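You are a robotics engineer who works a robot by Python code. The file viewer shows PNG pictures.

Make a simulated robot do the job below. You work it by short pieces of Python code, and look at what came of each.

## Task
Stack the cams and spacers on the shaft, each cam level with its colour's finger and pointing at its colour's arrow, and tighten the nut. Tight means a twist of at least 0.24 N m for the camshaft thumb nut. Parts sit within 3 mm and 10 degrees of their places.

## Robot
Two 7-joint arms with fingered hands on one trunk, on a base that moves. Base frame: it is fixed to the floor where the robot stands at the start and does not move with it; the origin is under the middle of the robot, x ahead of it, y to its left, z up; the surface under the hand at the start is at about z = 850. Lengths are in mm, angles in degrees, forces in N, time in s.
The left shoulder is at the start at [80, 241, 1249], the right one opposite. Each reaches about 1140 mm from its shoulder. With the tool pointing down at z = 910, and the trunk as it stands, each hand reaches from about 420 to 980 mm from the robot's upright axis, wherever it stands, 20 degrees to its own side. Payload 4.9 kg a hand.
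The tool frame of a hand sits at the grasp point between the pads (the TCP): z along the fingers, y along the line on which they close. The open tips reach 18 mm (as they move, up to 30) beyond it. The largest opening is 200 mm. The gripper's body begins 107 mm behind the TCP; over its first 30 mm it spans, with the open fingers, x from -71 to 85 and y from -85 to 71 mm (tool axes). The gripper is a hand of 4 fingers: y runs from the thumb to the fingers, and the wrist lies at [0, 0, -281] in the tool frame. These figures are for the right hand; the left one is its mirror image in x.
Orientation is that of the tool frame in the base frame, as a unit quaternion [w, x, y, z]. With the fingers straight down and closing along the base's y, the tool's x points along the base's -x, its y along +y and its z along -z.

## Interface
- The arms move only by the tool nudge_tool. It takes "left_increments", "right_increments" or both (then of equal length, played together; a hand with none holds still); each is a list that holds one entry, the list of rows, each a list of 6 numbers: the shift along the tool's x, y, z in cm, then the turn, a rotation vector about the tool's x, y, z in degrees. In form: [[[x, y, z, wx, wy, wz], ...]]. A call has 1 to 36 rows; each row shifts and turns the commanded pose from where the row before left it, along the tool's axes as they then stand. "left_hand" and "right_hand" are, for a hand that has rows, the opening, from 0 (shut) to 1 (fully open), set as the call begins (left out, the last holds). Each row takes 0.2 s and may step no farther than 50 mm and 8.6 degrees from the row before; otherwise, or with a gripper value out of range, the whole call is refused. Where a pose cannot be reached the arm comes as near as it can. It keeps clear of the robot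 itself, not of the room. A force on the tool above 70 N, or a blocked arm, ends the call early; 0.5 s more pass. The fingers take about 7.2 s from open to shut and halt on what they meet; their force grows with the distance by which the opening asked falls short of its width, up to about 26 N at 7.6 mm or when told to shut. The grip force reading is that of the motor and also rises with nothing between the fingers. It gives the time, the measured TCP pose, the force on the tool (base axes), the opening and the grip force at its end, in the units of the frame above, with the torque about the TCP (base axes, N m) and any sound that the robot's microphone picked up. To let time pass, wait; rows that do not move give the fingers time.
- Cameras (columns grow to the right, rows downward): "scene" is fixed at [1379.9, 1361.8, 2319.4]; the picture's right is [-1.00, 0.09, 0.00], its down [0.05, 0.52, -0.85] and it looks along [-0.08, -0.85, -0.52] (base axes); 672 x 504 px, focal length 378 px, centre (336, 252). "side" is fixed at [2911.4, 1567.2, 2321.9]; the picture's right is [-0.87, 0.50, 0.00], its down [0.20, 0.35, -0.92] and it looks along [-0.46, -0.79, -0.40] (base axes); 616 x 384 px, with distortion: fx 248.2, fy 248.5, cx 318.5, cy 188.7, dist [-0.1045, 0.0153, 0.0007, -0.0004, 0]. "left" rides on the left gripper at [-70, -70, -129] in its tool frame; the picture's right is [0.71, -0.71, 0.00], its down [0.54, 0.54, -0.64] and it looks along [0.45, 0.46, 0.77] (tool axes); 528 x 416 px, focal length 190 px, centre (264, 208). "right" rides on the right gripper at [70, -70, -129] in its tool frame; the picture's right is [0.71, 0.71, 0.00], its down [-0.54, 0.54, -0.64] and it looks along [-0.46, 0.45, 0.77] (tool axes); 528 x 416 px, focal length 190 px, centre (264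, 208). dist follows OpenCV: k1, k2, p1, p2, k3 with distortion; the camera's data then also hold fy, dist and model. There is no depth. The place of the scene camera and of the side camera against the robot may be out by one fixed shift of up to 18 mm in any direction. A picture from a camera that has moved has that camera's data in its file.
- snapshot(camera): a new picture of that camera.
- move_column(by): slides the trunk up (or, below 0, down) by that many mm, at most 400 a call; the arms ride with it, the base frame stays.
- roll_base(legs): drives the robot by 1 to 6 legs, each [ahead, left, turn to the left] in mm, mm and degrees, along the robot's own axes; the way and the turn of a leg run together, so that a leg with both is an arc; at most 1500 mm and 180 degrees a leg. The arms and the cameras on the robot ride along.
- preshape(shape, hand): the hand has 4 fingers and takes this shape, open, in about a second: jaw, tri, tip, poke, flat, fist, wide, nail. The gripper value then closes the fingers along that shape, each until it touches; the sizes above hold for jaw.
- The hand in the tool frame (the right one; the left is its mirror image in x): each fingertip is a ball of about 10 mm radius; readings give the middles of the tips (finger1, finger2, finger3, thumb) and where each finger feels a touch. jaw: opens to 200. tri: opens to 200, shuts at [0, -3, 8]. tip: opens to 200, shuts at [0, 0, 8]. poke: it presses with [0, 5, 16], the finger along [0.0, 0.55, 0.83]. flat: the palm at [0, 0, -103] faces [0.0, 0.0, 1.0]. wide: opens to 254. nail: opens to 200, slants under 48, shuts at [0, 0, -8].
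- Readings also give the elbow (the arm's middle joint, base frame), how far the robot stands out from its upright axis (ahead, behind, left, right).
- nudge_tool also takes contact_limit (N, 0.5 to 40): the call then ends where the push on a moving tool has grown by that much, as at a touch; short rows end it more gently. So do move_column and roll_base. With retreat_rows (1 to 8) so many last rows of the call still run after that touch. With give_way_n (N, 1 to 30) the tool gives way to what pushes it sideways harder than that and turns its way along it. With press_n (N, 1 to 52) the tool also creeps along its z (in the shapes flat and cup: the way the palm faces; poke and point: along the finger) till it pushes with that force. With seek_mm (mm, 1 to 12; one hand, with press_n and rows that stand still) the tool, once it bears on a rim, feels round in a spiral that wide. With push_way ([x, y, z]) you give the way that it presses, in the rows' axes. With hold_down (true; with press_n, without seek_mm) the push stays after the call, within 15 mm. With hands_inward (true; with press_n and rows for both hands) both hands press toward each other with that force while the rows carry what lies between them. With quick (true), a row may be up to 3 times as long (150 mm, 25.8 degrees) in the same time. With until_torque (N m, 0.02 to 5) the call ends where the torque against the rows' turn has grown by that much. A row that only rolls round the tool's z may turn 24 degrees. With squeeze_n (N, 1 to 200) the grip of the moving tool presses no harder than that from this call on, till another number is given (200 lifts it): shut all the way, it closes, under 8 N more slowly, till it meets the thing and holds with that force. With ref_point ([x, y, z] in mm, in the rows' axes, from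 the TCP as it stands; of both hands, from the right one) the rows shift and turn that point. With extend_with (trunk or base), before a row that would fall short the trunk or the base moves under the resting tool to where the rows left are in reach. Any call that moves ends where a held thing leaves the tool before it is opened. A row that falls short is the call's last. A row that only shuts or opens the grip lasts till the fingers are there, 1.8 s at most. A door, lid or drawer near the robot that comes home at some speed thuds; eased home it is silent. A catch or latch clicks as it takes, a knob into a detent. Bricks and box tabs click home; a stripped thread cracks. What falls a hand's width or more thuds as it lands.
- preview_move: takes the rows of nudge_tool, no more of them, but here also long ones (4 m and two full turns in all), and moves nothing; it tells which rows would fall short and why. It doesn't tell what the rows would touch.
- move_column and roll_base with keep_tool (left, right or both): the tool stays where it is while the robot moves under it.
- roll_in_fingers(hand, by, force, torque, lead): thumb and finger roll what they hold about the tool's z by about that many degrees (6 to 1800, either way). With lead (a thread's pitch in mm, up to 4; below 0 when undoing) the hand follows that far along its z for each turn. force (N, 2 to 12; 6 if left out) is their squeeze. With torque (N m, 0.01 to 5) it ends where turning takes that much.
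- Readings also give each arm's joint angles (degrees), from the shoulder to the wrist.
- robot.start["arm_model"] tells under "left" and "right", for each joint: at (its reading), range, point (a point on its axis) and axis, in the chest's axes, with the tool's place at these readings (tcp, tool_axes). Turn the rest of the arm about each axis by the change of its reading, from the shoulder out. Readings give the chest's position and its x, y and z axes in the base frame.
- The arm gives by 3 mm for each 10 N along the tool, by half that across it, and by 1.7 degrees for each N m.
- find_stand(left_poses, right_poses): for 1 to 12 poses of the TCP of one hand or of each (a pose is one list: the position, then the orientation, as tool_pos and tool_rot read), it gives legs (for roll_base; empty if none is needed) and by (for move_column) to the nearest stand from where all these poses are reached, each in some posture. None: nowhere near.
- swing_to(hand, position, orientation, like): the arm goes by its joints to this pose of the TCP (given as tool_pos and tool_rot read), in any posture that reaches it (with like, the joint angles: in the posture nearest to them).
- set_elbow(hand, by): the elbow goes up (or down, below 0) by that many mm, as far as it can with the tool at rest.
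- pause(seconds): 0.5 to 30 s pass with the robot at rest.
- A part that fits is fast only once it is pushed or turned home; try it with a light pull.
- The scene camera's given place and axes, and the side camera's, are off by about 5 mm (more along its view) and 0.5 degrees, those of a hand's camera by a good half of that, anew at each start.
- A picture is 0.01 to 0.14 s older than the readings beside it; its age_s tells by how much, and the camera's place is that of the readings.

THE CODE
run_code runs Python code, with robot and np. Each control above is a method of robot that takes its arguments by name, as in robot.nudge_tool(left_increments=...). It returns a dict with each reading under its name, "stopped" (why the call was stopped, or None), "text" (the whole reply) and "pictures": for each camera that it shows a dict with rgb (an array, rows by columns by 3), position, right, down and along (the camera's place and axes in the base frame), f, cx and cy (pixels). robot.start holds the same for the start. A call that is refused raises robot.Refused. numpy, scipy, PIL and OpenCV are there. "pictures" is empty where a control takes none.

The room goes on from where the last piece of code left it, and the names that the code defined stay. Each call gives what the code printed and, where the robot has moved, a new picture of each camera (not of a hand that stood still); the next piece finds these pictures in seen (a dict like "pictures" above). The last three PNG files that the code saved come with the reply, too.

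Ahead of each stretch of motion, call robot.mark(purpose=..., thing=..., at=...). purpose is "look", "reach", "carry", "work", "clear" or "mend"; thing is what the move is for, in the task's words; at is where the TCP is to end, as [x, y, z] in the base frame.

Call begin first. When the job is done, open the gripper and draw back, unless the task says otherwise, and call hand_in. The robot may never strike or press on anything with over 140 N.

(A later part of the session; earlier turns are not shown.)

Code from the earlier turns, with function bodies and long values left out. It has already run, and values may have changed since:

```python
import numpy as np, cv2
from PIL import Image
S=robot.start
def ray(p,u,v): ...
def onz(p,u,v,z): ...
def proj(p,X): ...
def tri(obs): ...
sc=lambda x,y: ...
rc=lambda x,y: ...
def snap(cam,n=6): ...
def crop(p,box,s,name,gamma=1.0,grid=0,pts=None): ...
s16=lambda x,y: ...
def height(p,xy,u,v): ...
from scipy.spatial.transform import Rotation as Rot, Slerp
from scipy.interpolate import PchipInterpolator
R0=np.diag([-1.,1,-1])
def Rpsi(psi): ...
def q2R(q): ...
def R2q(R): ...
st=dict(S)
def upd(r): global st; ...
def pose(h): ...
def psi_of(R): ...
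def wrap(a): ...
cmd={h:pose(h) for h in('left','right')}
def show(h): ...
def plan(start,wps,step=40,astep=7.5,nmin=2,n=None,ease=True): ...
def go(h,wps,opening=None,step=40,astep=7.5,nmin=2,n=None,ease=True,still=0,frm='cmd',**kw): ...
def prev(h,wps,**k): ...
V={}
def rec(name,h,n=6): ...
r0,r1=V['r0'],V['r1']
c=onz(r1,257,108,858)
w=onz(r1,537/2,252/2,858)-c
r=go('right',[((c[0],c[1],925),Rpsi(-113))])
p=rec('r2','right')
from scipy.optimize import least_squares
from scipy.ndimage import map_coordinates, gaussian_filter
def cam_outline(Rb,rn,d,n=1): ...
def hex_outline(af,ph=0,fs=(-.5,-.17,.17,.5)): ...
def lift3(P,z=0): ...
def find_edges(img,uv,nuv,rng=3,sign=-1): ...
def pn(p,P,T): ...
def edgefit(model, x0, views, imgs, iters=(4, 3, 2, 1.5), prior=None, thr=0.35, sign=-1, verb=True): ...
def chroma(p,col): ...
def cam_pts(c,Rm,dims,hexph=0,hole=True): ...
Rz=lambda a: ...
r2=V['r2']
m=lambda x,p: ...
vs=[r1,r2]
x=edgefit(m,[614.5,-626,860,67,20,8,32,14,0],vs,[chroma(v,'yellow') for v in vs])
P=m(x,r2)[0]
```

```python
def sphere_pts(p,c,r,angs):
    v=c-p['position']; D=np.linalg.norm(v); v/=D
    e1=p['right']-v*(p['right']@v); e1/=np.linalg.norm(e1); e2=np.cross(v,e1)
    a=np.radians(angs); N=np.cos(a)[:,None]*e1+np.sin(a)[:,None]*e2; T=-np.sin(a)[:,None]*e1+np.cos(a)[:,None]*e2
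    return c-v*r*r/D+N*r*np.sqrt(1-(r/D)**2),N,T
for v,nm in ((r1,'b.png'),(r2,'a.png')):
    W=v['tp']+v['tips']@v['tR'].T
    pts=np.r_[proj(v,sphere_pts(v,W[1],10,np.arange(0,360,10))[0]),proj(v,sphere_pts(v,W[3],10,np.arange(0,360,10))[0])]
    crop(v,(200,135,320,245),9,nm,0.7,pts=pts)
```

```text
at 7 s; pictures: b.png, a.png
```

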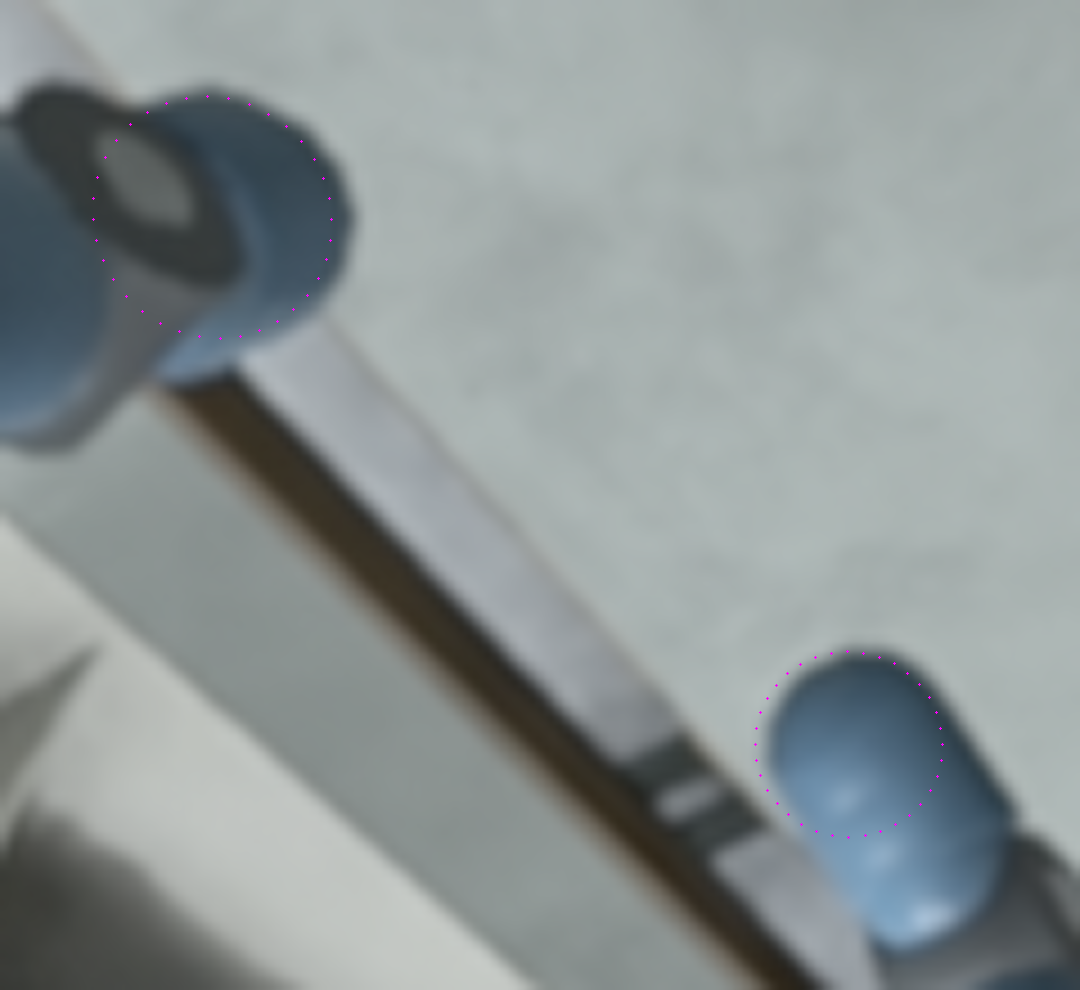

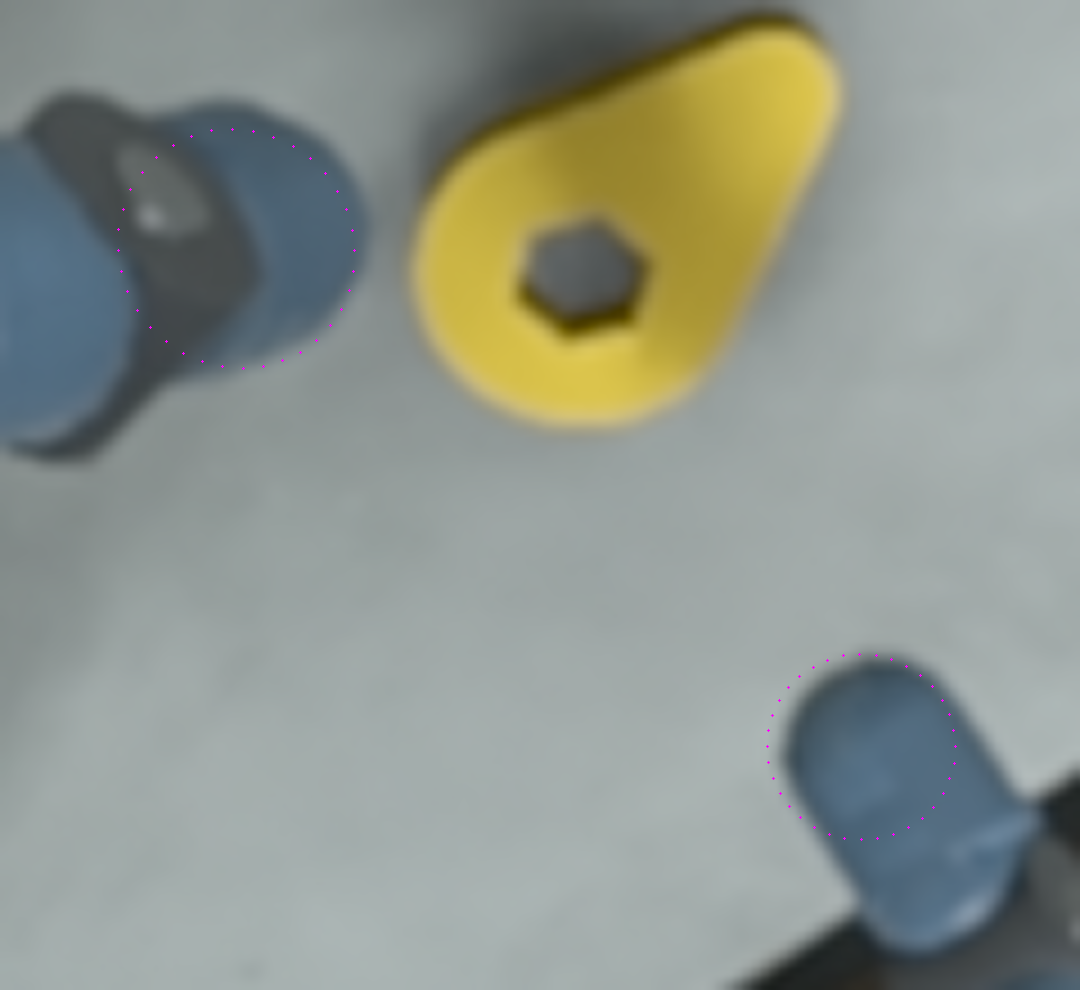

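```python
tgt=np.array([614.3,-629.0]); off=np.array([0.1,-2.0])
xy=tgt+off
r=go('right',[((*xy,875),Rpsi(-110.9))],opening=54,step=20)
r=go('right',[((*xy,864),Rpsi(-110.9))],n=10,ease=False,contact_limit=2.5)
print(r['text'])
p=rec('r3','right'); crop(p,(204,130,324,250),8,'a.png',0.8)
```

```text
right t 8.4 pos [ 614.2 -629.2  878.5] psi -110.87 tilt [-0.2   0.28] F [-0.8, -0.2, 4.0] T [0.07, 0.15, 0.03] open 53.8 ff 0.0 stop None
   tips [[146.1, -0.2, -13.4], [0.2, 36.8, 9.0], [-146.1, -0.6, -13.2], [0.5, -36.5, 8.1]] j [79.1, 88.9, -99.8, 90.9, 88.9, -80.2, 32.8] elb [202.7, -672.2, 1233.2] cmd-meas [ 0.2 -1.8 -3.5] {'right_touch': [None, None, None, [-5.8, -38.6, 18.7]]}
right t 9.3 pos [ 613.8 -629.6  878.1] psi -110.78 tilt [-0.09 -0.07] F [-0.4, -0.4, -0.1] T [0.02, 0.01, 0.01] open 53.8 ff 0.1 stop stopped in row 2 (right hand): the force on the tool changed by as much as was asked; the commanded pose now lies on the row's line, as far along as the tool got
   tips [[146.1, -0.2, -13.4], [0.2, 36.8, 9.0], [-146.1, -0.6, -13.2], [0.3, -37.9, 8.8]] j [79.2, 89.0, -99.8, 91.3, 88.5, -80.2, 33.1] elb [202.7, -672.2, 1233.2] cmd-meas [0. 0. 0.] {'right_touch': [None, None, None, [-5.8, -38.6, 18.7]]}
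time_s: 9.3
left_tool_pos: [516.3, 500.0, 1248.7]
left_tool_rot: [-0.001, -0.001, 1.0, 0.001]
left_force: [-0.8, 0.9, 0.1]
left_torque: [0.0, 0.0, 0.04]
left_opening: 199.5
left_finger_force: 0.0
left_shape: jaw
left_fingertips: [[-109.3, 0.6, 7.9], [0.7, 110.4, 7.7], [110.3, 0.0, 7.8], [-0.6, -110.3, 7.6]]
left_joint angles: [-24.6, 110.5, 68.5, 107.3, -116.4, -103.0, 0.3]
left_elbow: [472.2, 103.1, 1420.3]
right_tool_pos: [613.8, -629.6, 878.1]
right_tool_rot: [0.0, 0.823, 0.568, -0.001]
right_force: [-0.4, -0.4, -0.1]
right_torque: [0.02, 0.01, 0.01]
right_opening: 53.8
right_finger_force: 0.1
right_shape: tip
right_fingertips: [[146.1, -0.2, -13.4], [0.2, 36.8, 9.0], [-146.1, -0.6, -13.2], [0.3, -37.9, 8.8]]
right_joint angles: [79.2, 89.0, -99.8, 91.3, 88.5, -80.2, 33.1]
right_elbow: [202.7, -672.2, 1233.2]
right joints allow a turn about the tool's z of: [140.0, -200.0]
trunk travel left (down, up): [-267.0, 573.0]
robot x, y, heading: [-1.1, -0.7, 0.2]
stands out: [699.0, 300.0, 620.0, 782.0]
chest position: [6.3, -1.7, 1248.4]
chest axes: [[1.0, 0.0, -0.0042], [0.0, 1.0, 0.0021], [0.0042, -0.0021, 1.0]]
stopped in row 2 (right hand): the force on the tool changed by as much as was asked; the commanded pose now lies on the row's line, as far along as the tool got
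r3 cam in tool [  70.84  -70.53 -128.44] [-0.4564, 0.4522, 0.7663]
at 9 s; pictures: scene, right, side, a.png
```

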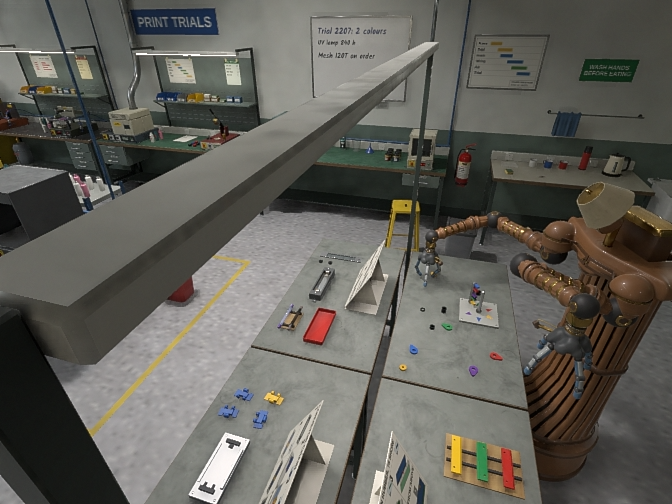

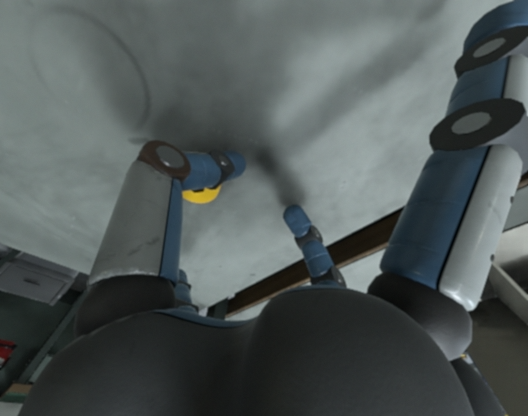

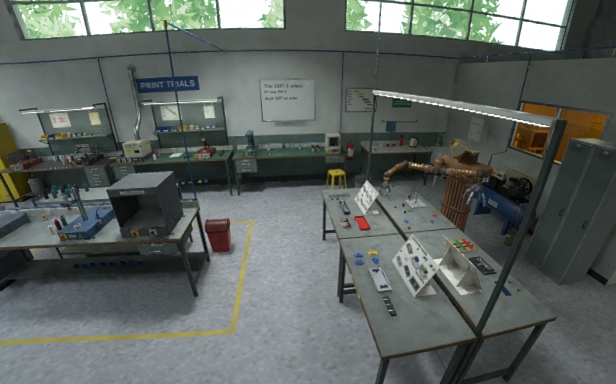

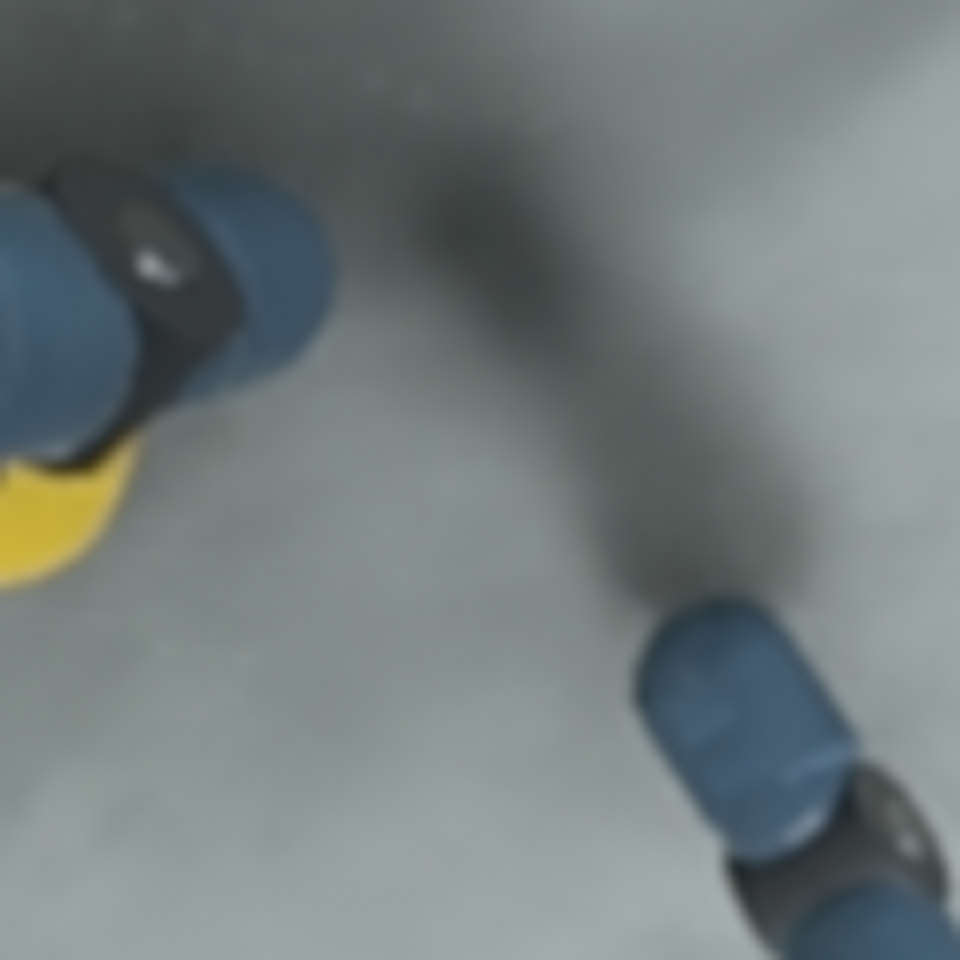

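```python
r3=V['r3']
def ortho(p,x0,x1,y0,y1,z,s=2):
    xs=np.arange(x1,x0,-1/s); ys=np.arange(y1,y0,-1/s)
    X,Y=np.meshgrid(xs,ys,indexing='ij'); uv=proj(p,np.stack([X,Y,np.full_like(X,z)],-1)).astype(np.float32)-.5
    return np.clip(cv2.remap(np.asarray(p['rgb'],np.float32),uv[...,0],uv[...,1],cv2.INTER_CUBIC),0,255).astype(np.uint8)
Image.fromarray(np.hstack([ortho(v,420,760,-750,-530,858) for v in (r1,r2,r3)])).save('a.png')
for v in (r1,r2,r3): print(v['position'],v['along'],v['tp'])
crop(r3,(0,0,528,416),2,'b.png',0.8)
p=snap('scene',6); crop(p,(395,230,465,300),12,'c.png',0.8)
print(onz(r3,203,185,858))
```

```text
[ 533.3 -661.8 1258.9] [ 0.54  0.35 -0.77] [ 615.1 -608.5 1131. ]
[ 577.6 -534.3 1053.2] [ 0.24 -0.6  -0.77] [ 614.7 -624.5  925.2]
[ 573.2 -538.2 1006.5] [ 0.26 -0.59 -0.77] [ 613.8 -629.6  878.1]
[ 560.61 -650.03  858.  ]
at 9 s; pictures: a.png, b.png, c.png
```

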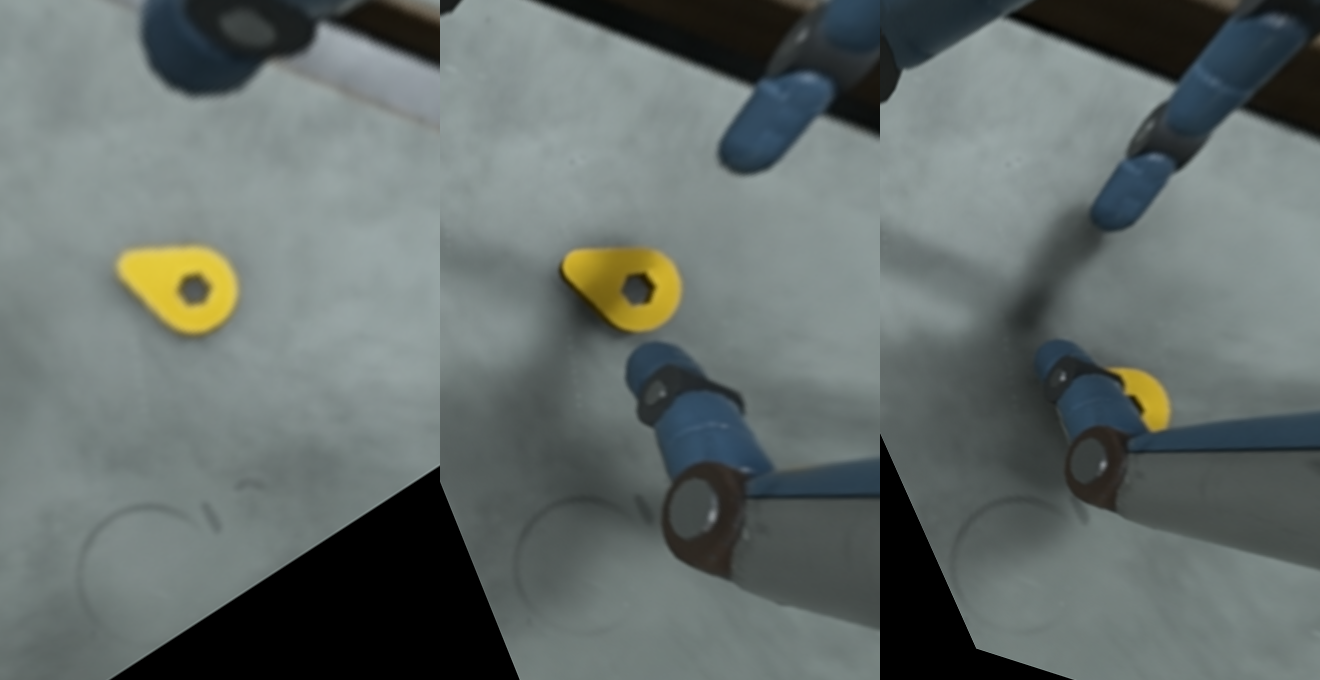

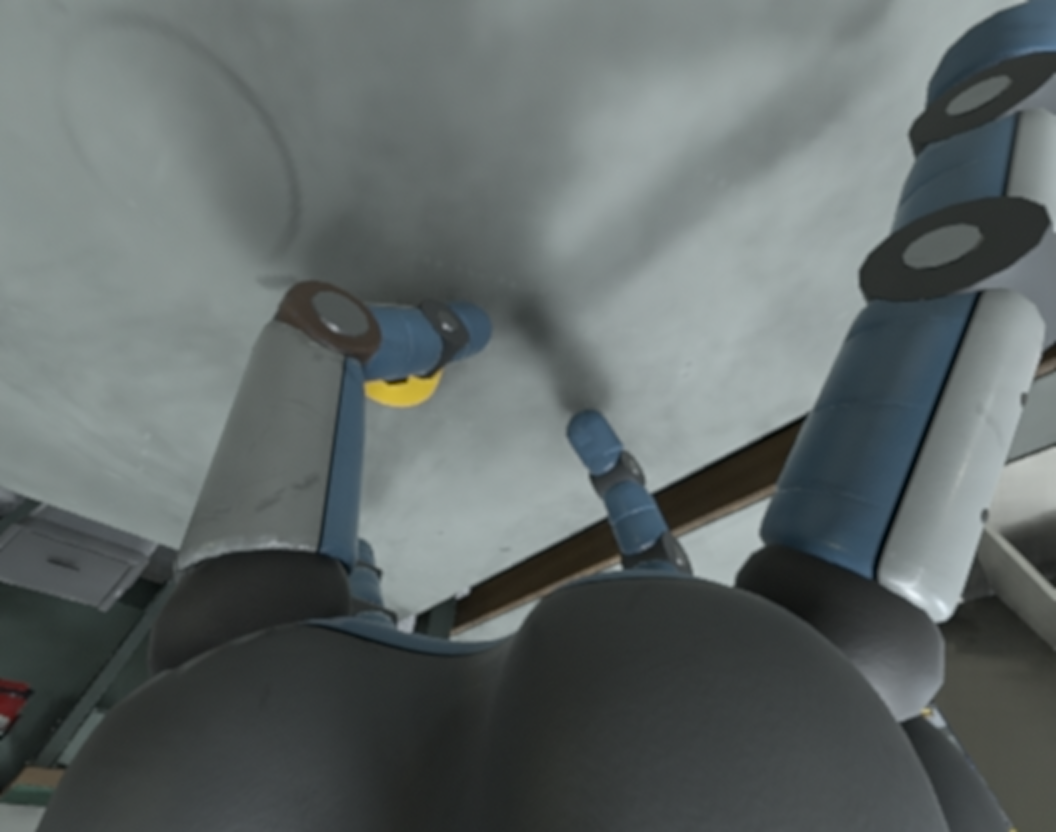

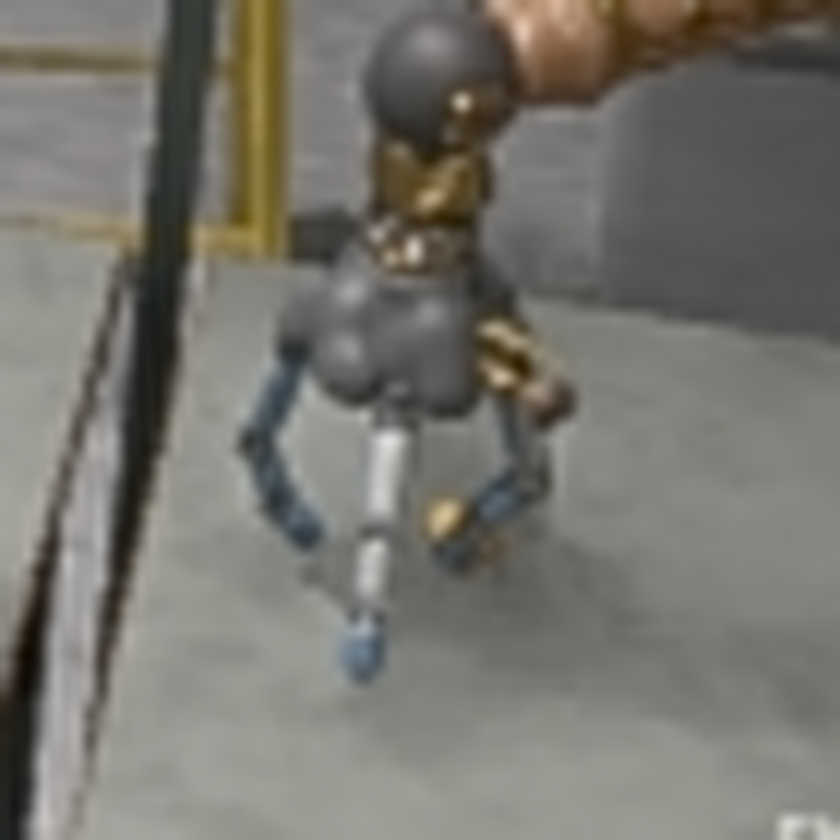

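```python
robot.mark(purpose='mend',thing='yellow cam',at=[556,-654,869])
r=go('right',[((611,-630.5,897),Rpsi(-111)),((556,-655,897),Rpsi(-118))],step=20)
p=rec('r4','right')
DIM=[20.9,8.55,30.55,14.95]
crop(p,(204,130,324,250),8,'a.png',0.8)
```

```text
right t 11.0 pos [ 556.8 -656.3  897. ] psi -118.31 tilt [ 0.06 -0.1 ] F [-0.2, -0.3, -0.8] T [0.0, 0.01, -0.01] open 52.6 ff 0.1 stop None
   tips [[146.1, -0.2, -13.4], [0.2, 36.8, 9.0], [-146.1, -0.6, -13.2], [0.3, -36.4, 8.1]] j [87.1, 90.5, -99.0, 97.5, 89.0, -80.8, 38.7] elb [142.2, -686.4, 1245.0] cmd-meas [-0.8  1.3  0. ] {'right_touch': [None, None, None, [-5.8, -38.6, 18.7]]}
r4 cam in tool [  68.92  -70.02 -128.59] [-0.455, 0.4555, 0.7652]
at 11 s; pictures: scene, right, side, a.png
```

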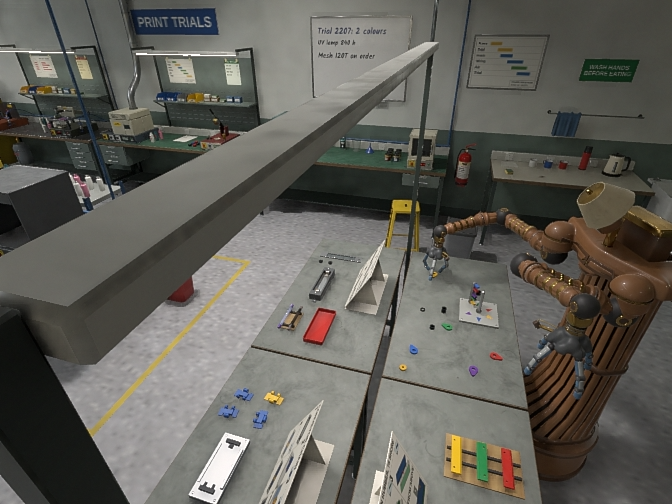

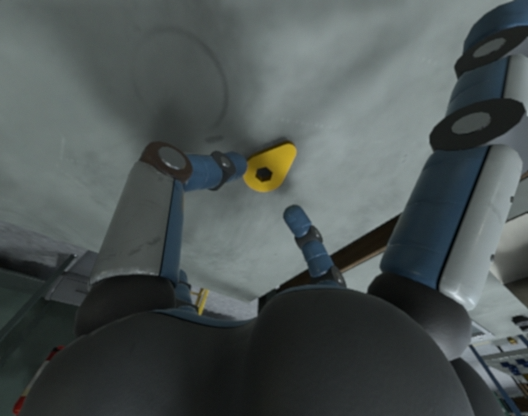

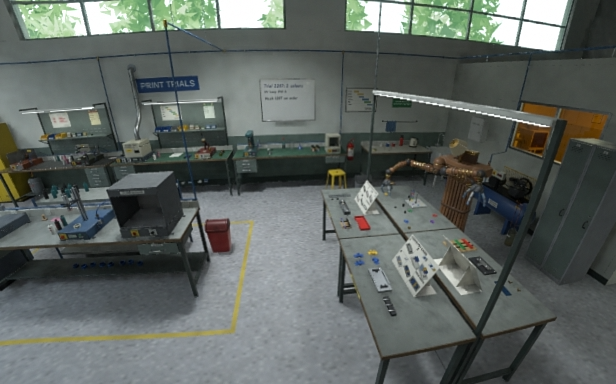

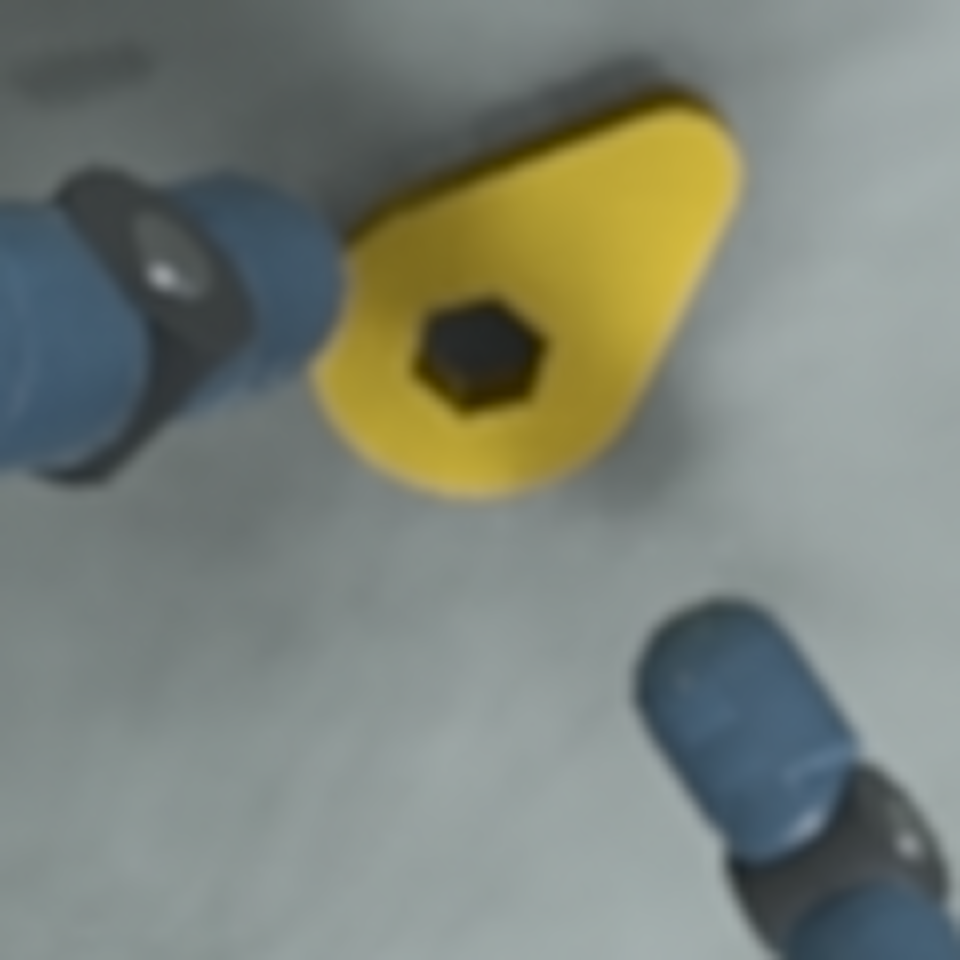

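```python
def upd(r):
    global st
    for k in list(st):
        if 'touch' in k or 'sound' in k: st.pop(k)
    st.update({k:v for k,v in r.items() if k!='pictures'})
    extra={k:v for k,v in r.items() if k not in S and 'touch' not in k}
    if extra: print('   extra',extra)
    return r
def fit_flat(p,col,c0,th0,z=859):
    m=lambda x,p:cam_pts(np.r_[x[:2],z],Rz(x[2]),np.array(DIM)*x[3])
    return edgefit(m,[c0[0],c0[1],th0,1],[p],[chroma(p,col)],iters=(6,4,3,2,1.5))
r4=V['r4']; x=fit_flat(r4,'yellow',onz(r4,264,174.4,859),62)
c=np.r_[x[:2],859]; print('in tool',r4['tR'].T@(c-r4['tp']))
c=c-r4['tR']@np.array([1.4,0.8,0]); print(c)
psi=x[2]-180
xy=c[:2]+0.7*(cmd['right'][0]-r4['tp'])[:2]
robot.mark(purpose='reach',thing='yellow cam',at=[c[0],c[1],869])
r=go('right',[((*xy,882),Rpsi(psi)),((*xy,865),Rpsi(psi))],n=14,ease=False,contact_limit=2.5)
p=rec('r5','right'); crop(p,(204,130,324,250),8,'a.png',0.8)
```

```text
fit [ 555.47 -654.79   63.42    1.01] med res 0.10 n 71
in tool [ 0.74 -1.95 38.  ]
[ 554.1  -655.64  859.  ]
   extra {"right joints allow a turn about the tool's z of": [130.0, -210.0], 'stopped in row 14 (right hand)': "the force on the tool changed by as much as was asked; the commanded pose now lies on the row's line, as far along as the tool got"}
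right t 14.2 pos [ 552.4 -655.7  868.6] psi -116.66 tilt [0. 0.] F [-0.3, 0.1, 1.4] T [-0.01, -0.01, 0.02] open 52.6 ff 0.0 stop stopped in row 14 (right hand): the force on the tool changed by as much as was asked; the commanded pose now lies on the row's line, as far along as the tool got
   tips [[146.1, -0.2, -13.4], [0.2, 36.8, 9.0], [-146.1, -0.6, -13.2], [0.3, -36.4, 8.1]] j [87.3, 87.8, -100.3, 97.0, 86.4, -79.9, 36.9] elb [140.6, -686.1, 1227.6] cmd-meas [0. 0. 0.] {'right_touch': [None, [0.2, 34.8, 19.9], None, [0.2, -38.5, 19.8]]}
r5 cam in tool [  69.21  -69.21 -130.2 ] [-0.4554, 0.4543, 0.7657]
at 14 s; pictures: scene, right, side, a.png
```

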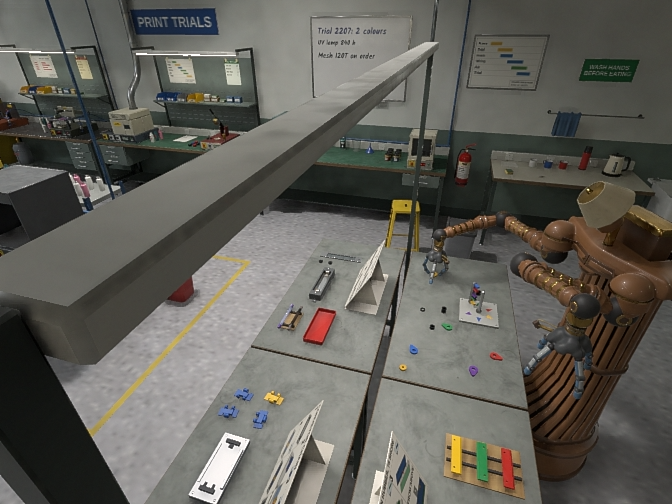

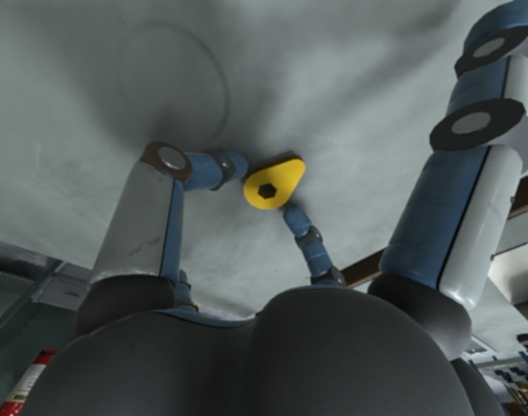

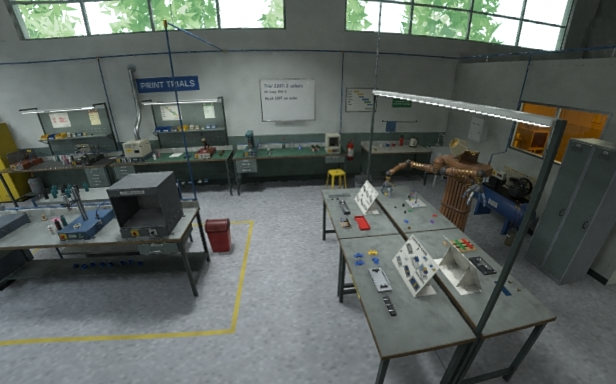

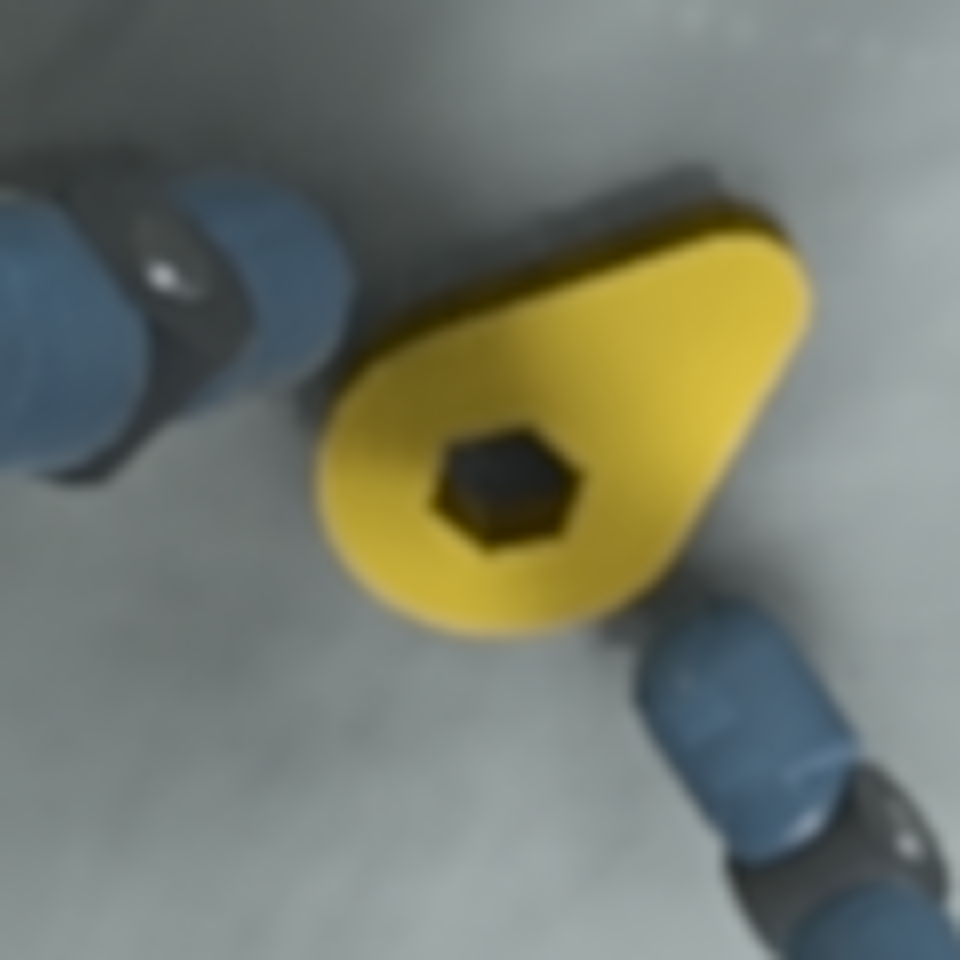

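```python
def hold(h,opening=None,n=1,**kw):
    a={h+'_increments':[[[0.]*6]*n]}
    if opening is not None: a[h+'_hand']=opening/200
    r=upd(robot.nudge_tool(**a,**kw))
    if r['stopped'] or 'press_n' in kw or 'give_way_n' in kw: cmd[h]=pose(h)
    show(h); return r
r=hold('right',0,1,squeeze_n=10)
p=rec('r6','right'); crop(p,(204,130,324,250),8,'a.png',0.8)
if 36<st['right_opening']<46:
    robot.mark(purpose='carry',thing='yellow cam',at=[415,-240,905])
    c0=cmd['right'][0]
    r=go('right',[(c0+[0,0,45],Rpsi(psi))],step=12)
    p=rec('r7','right'); crop(p,(204,130,324,250),8,'b.png',0.8)
```

```text
extra {'left_mean force': [-0.11, 0.06, -0.22], 'right_mean force': [0.08, -0.2, 1.31], "right joints allow a turn about the tool's z of": [130.0, -210.0]}
right t 15.7 pos [ 552.3 -655.5  868.2] psi -116.66 tilt [0. 0.] F [-0.3, 0.3, 2.0] T [-0.03, 0.01, 0.01] open 37.9 ff 4.4 stop None
   tips [[131.2, -0.3, -1.9], [-0.5, 28.5, 7.3], [-130.7, 0.4, -2.0], [-0.3, -27.5, 7.6]] j [87.3, 87.8, -100.3, 97.1, 86.3, -79.8, 36.9] elb [139.0, -683.2, 1223.9] cmd-meas [ 0.1 -0.2  0.4] {'right_touch': [None, [0.0, 21.9, 9.4], None, [0.8, -21.1, 9.8]]}
r6 cam in tool [  69.21  -69.21 -130.2 ] [-0.4555, 0.4546, 0.7655]
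   extra {"right joints allow a turn about the tool's z of": [130.0, -200.0]}
right t 17.3 pos [ 552.5 -654.8  915.1] psi -116.66 tilt [ 0.06 -0.1 ] F [0.0, 0.5, -0.8] T [-0.01, 0.0, -0.01] open 39.1 ff 4.6 stop None
   tips [[124.3, -0.3, 3.0], [-0.5, 28.5, 7.3], [-124.0, 0.0, 1.9], [-0.3, -27.5, 7.6]] j [87.9, 91.1, -97.3, 98.5, 89.8, -82.3, 37.1] elb [138.9, -684.2, 1252.5] cmd-meas [-0.1 -0.9 -1.5] {'right_touch': [None, [0.0, 23.0, 8.3], None, [1.9, -20.1, 8.4]]}
r7 cam in tool [  69.34  -69.35 -127.49] [-0.4539, 0.4546, 0.7664]
at 17 s; pictures: scene, right, side, a.png, b.png
```

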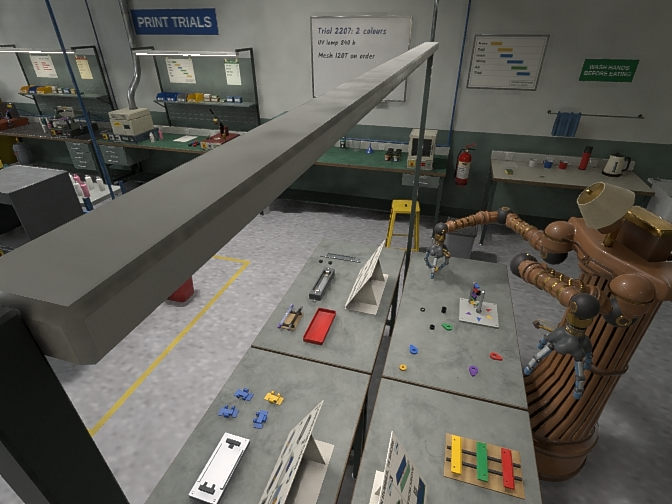

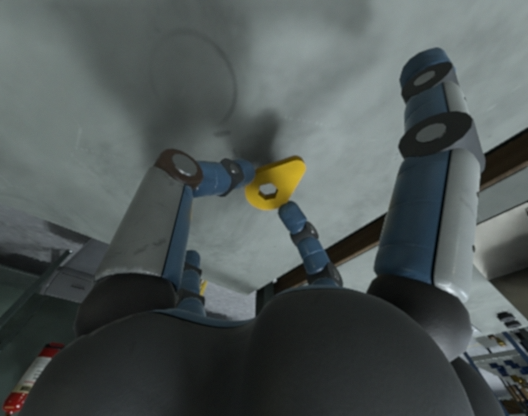

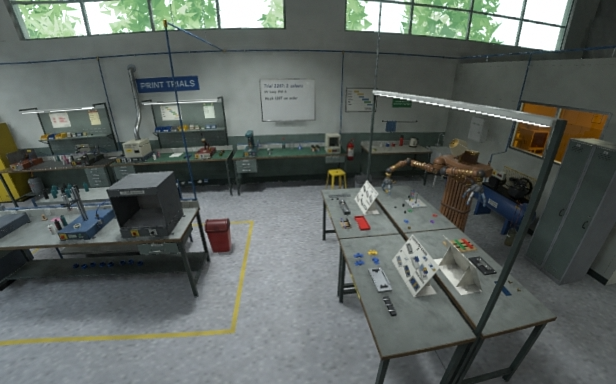

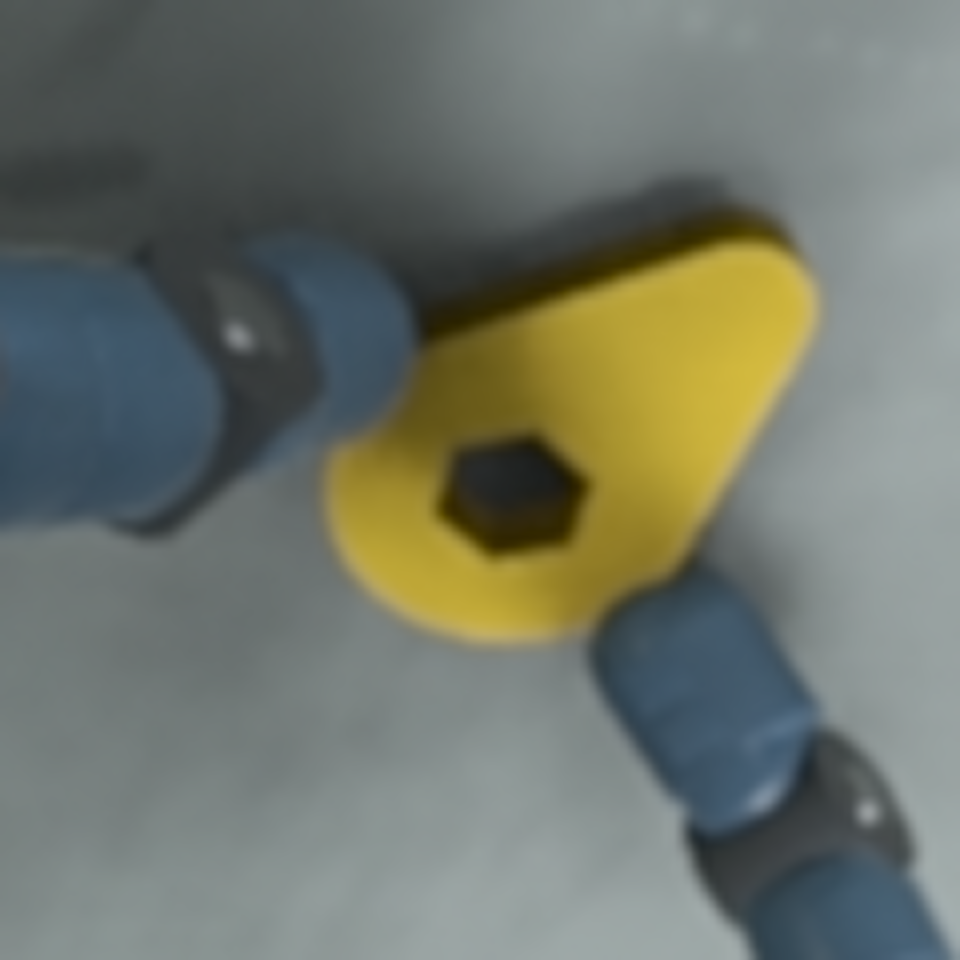

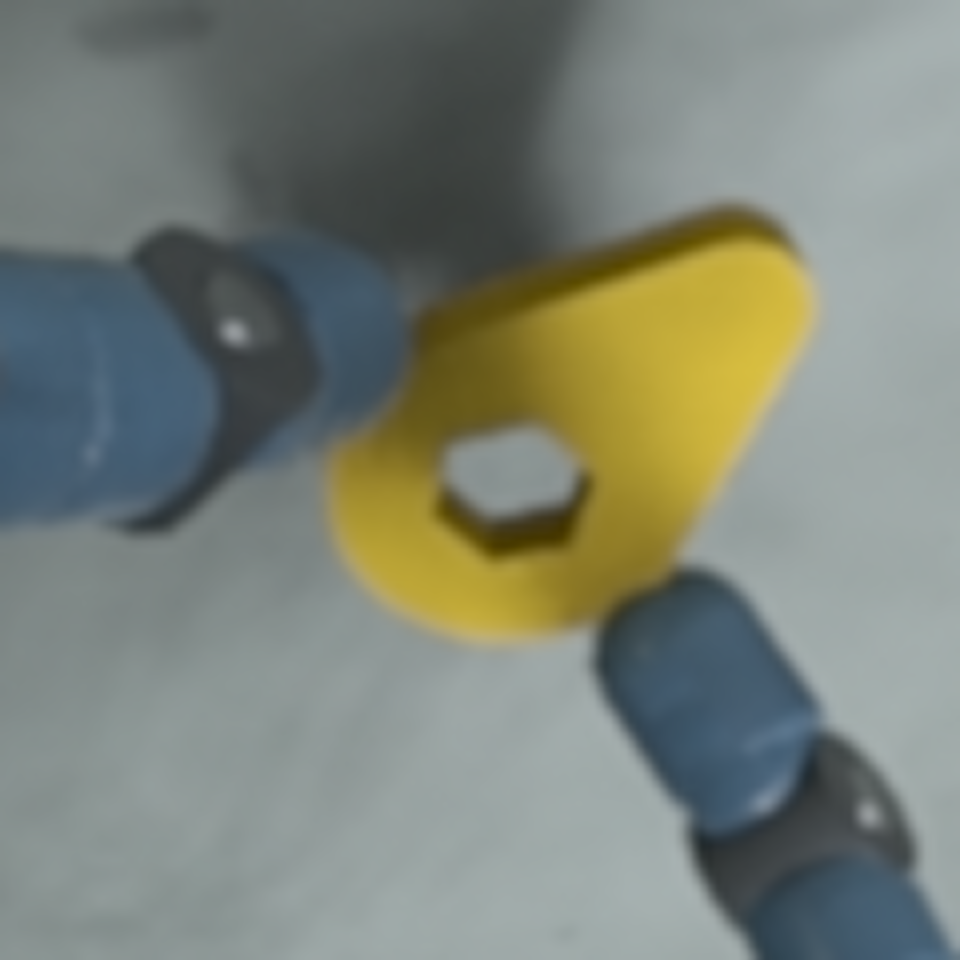

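```python
w=[((530,-590,1020),Rpsi(-95)),((430,-380,1058),Rpsi(-48))]
prev('right',w+[((415,-240,1045),Rpsi(-48)),((415,-240,900),Rpsi(-48))])
r=go('right',w,step=35)
p=rec('r8','right'); crop(p,(0,0,528,416),2,'a.png',0.8)
```

```text
every row is in reach
right fingertips at the last pose, as now bent (base frame): [[333.0, -147.0, 897.0], [437.0, -220.0, 892.0], [499.0, -332.0, 898.0], [395.0, -258.0, 892.0]]
   extra {"right joints allow a turn about the tool's z of": [170.0, -180.0]}
right t 20.3 pos [ 430.  -381.2 1058.9] psi -48.05 tilt [ 0.01 -0.26] F [0.7, -0.2, 0.2] T [0.03, 0.0, 0.03] open 37.3 ff 11.0 stop None
   tips [[116.1, 0.2, 5.7], [-0.5, 28.5, 7.3], [-115.7, -0.3, 6.2], [0.7, -26.1, 7.6]] j [87.6, 99.7, -79.1, 138.7, 104.2, -89.9, 10.2] elb [140.3, -678.7, 1329.2] cmd-meas [ 0.   1.2 -0.9] {'right_touch': [None, [0.5, 21.6, 8.7], None, [0.9, -19.9, 9.8]]}
r8 cam in tool [  69.89  -70.53 -127.54] [-0.4548, 0.455, 0.7656]
at 20 s; pictures: scene, right, side, a.png
```

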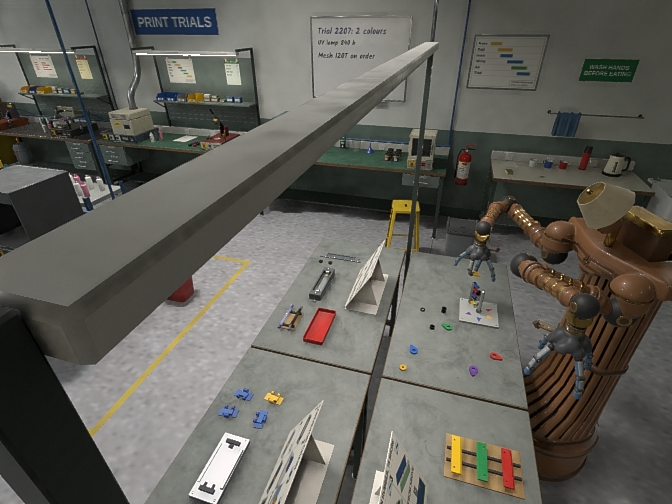

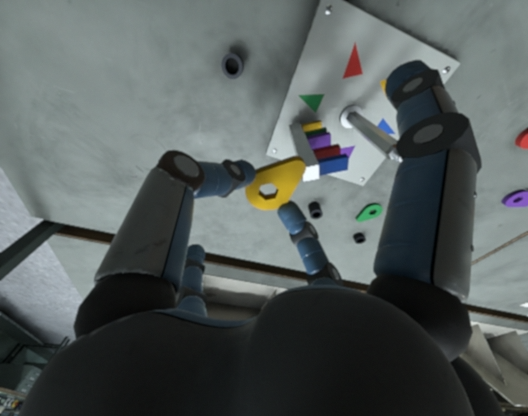

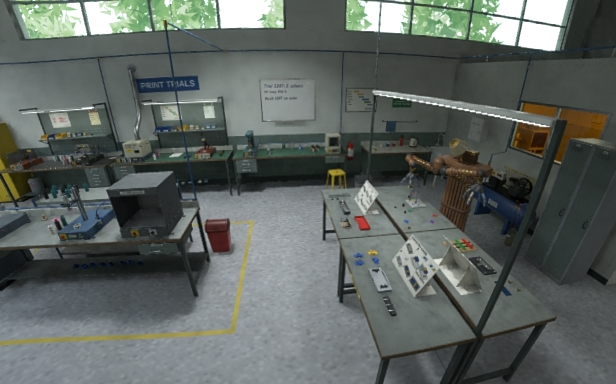

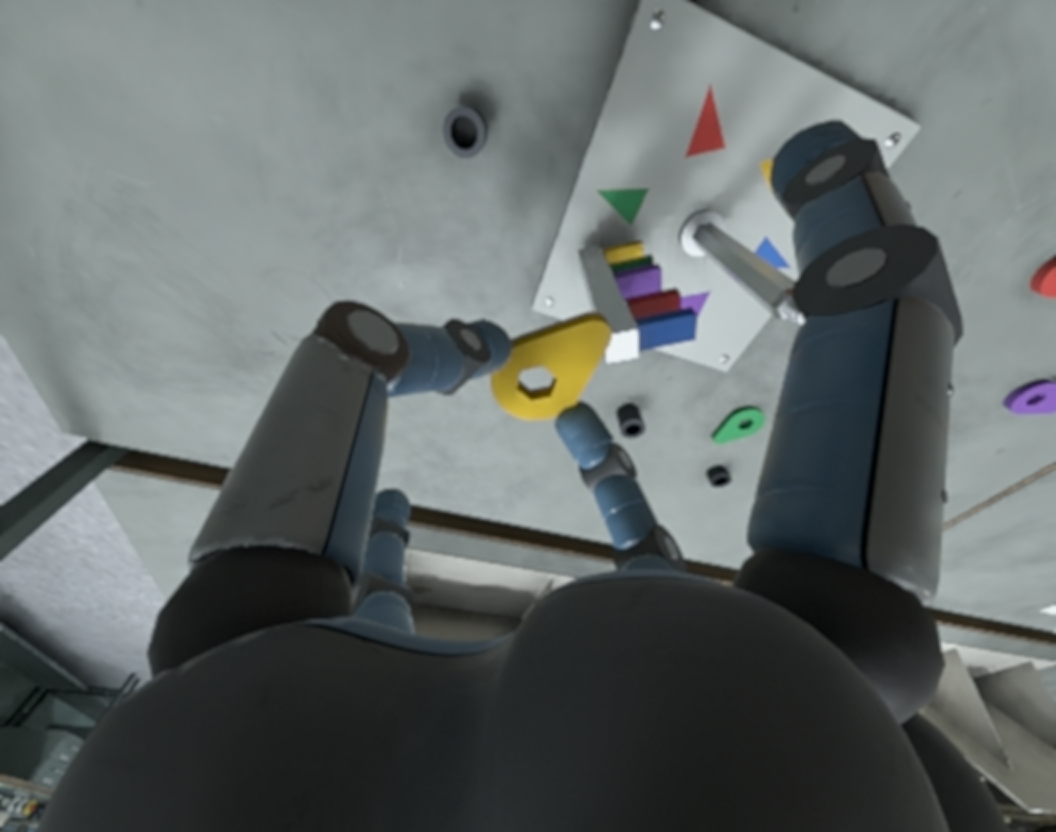

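```python
r8=V['r8']
crop(r8,(280,80,410,190),9,'a.png',0.8)
Image.fromarray(np.hstack([ortho(v,250,580,-400,-80,858) for v in (r8,r0)])).save('b.png')
crop(r8,(204,130,324,250),8,'c.png',0.8)
```

```text
at 20 s; pictures: a.png, b.png, c.png
```

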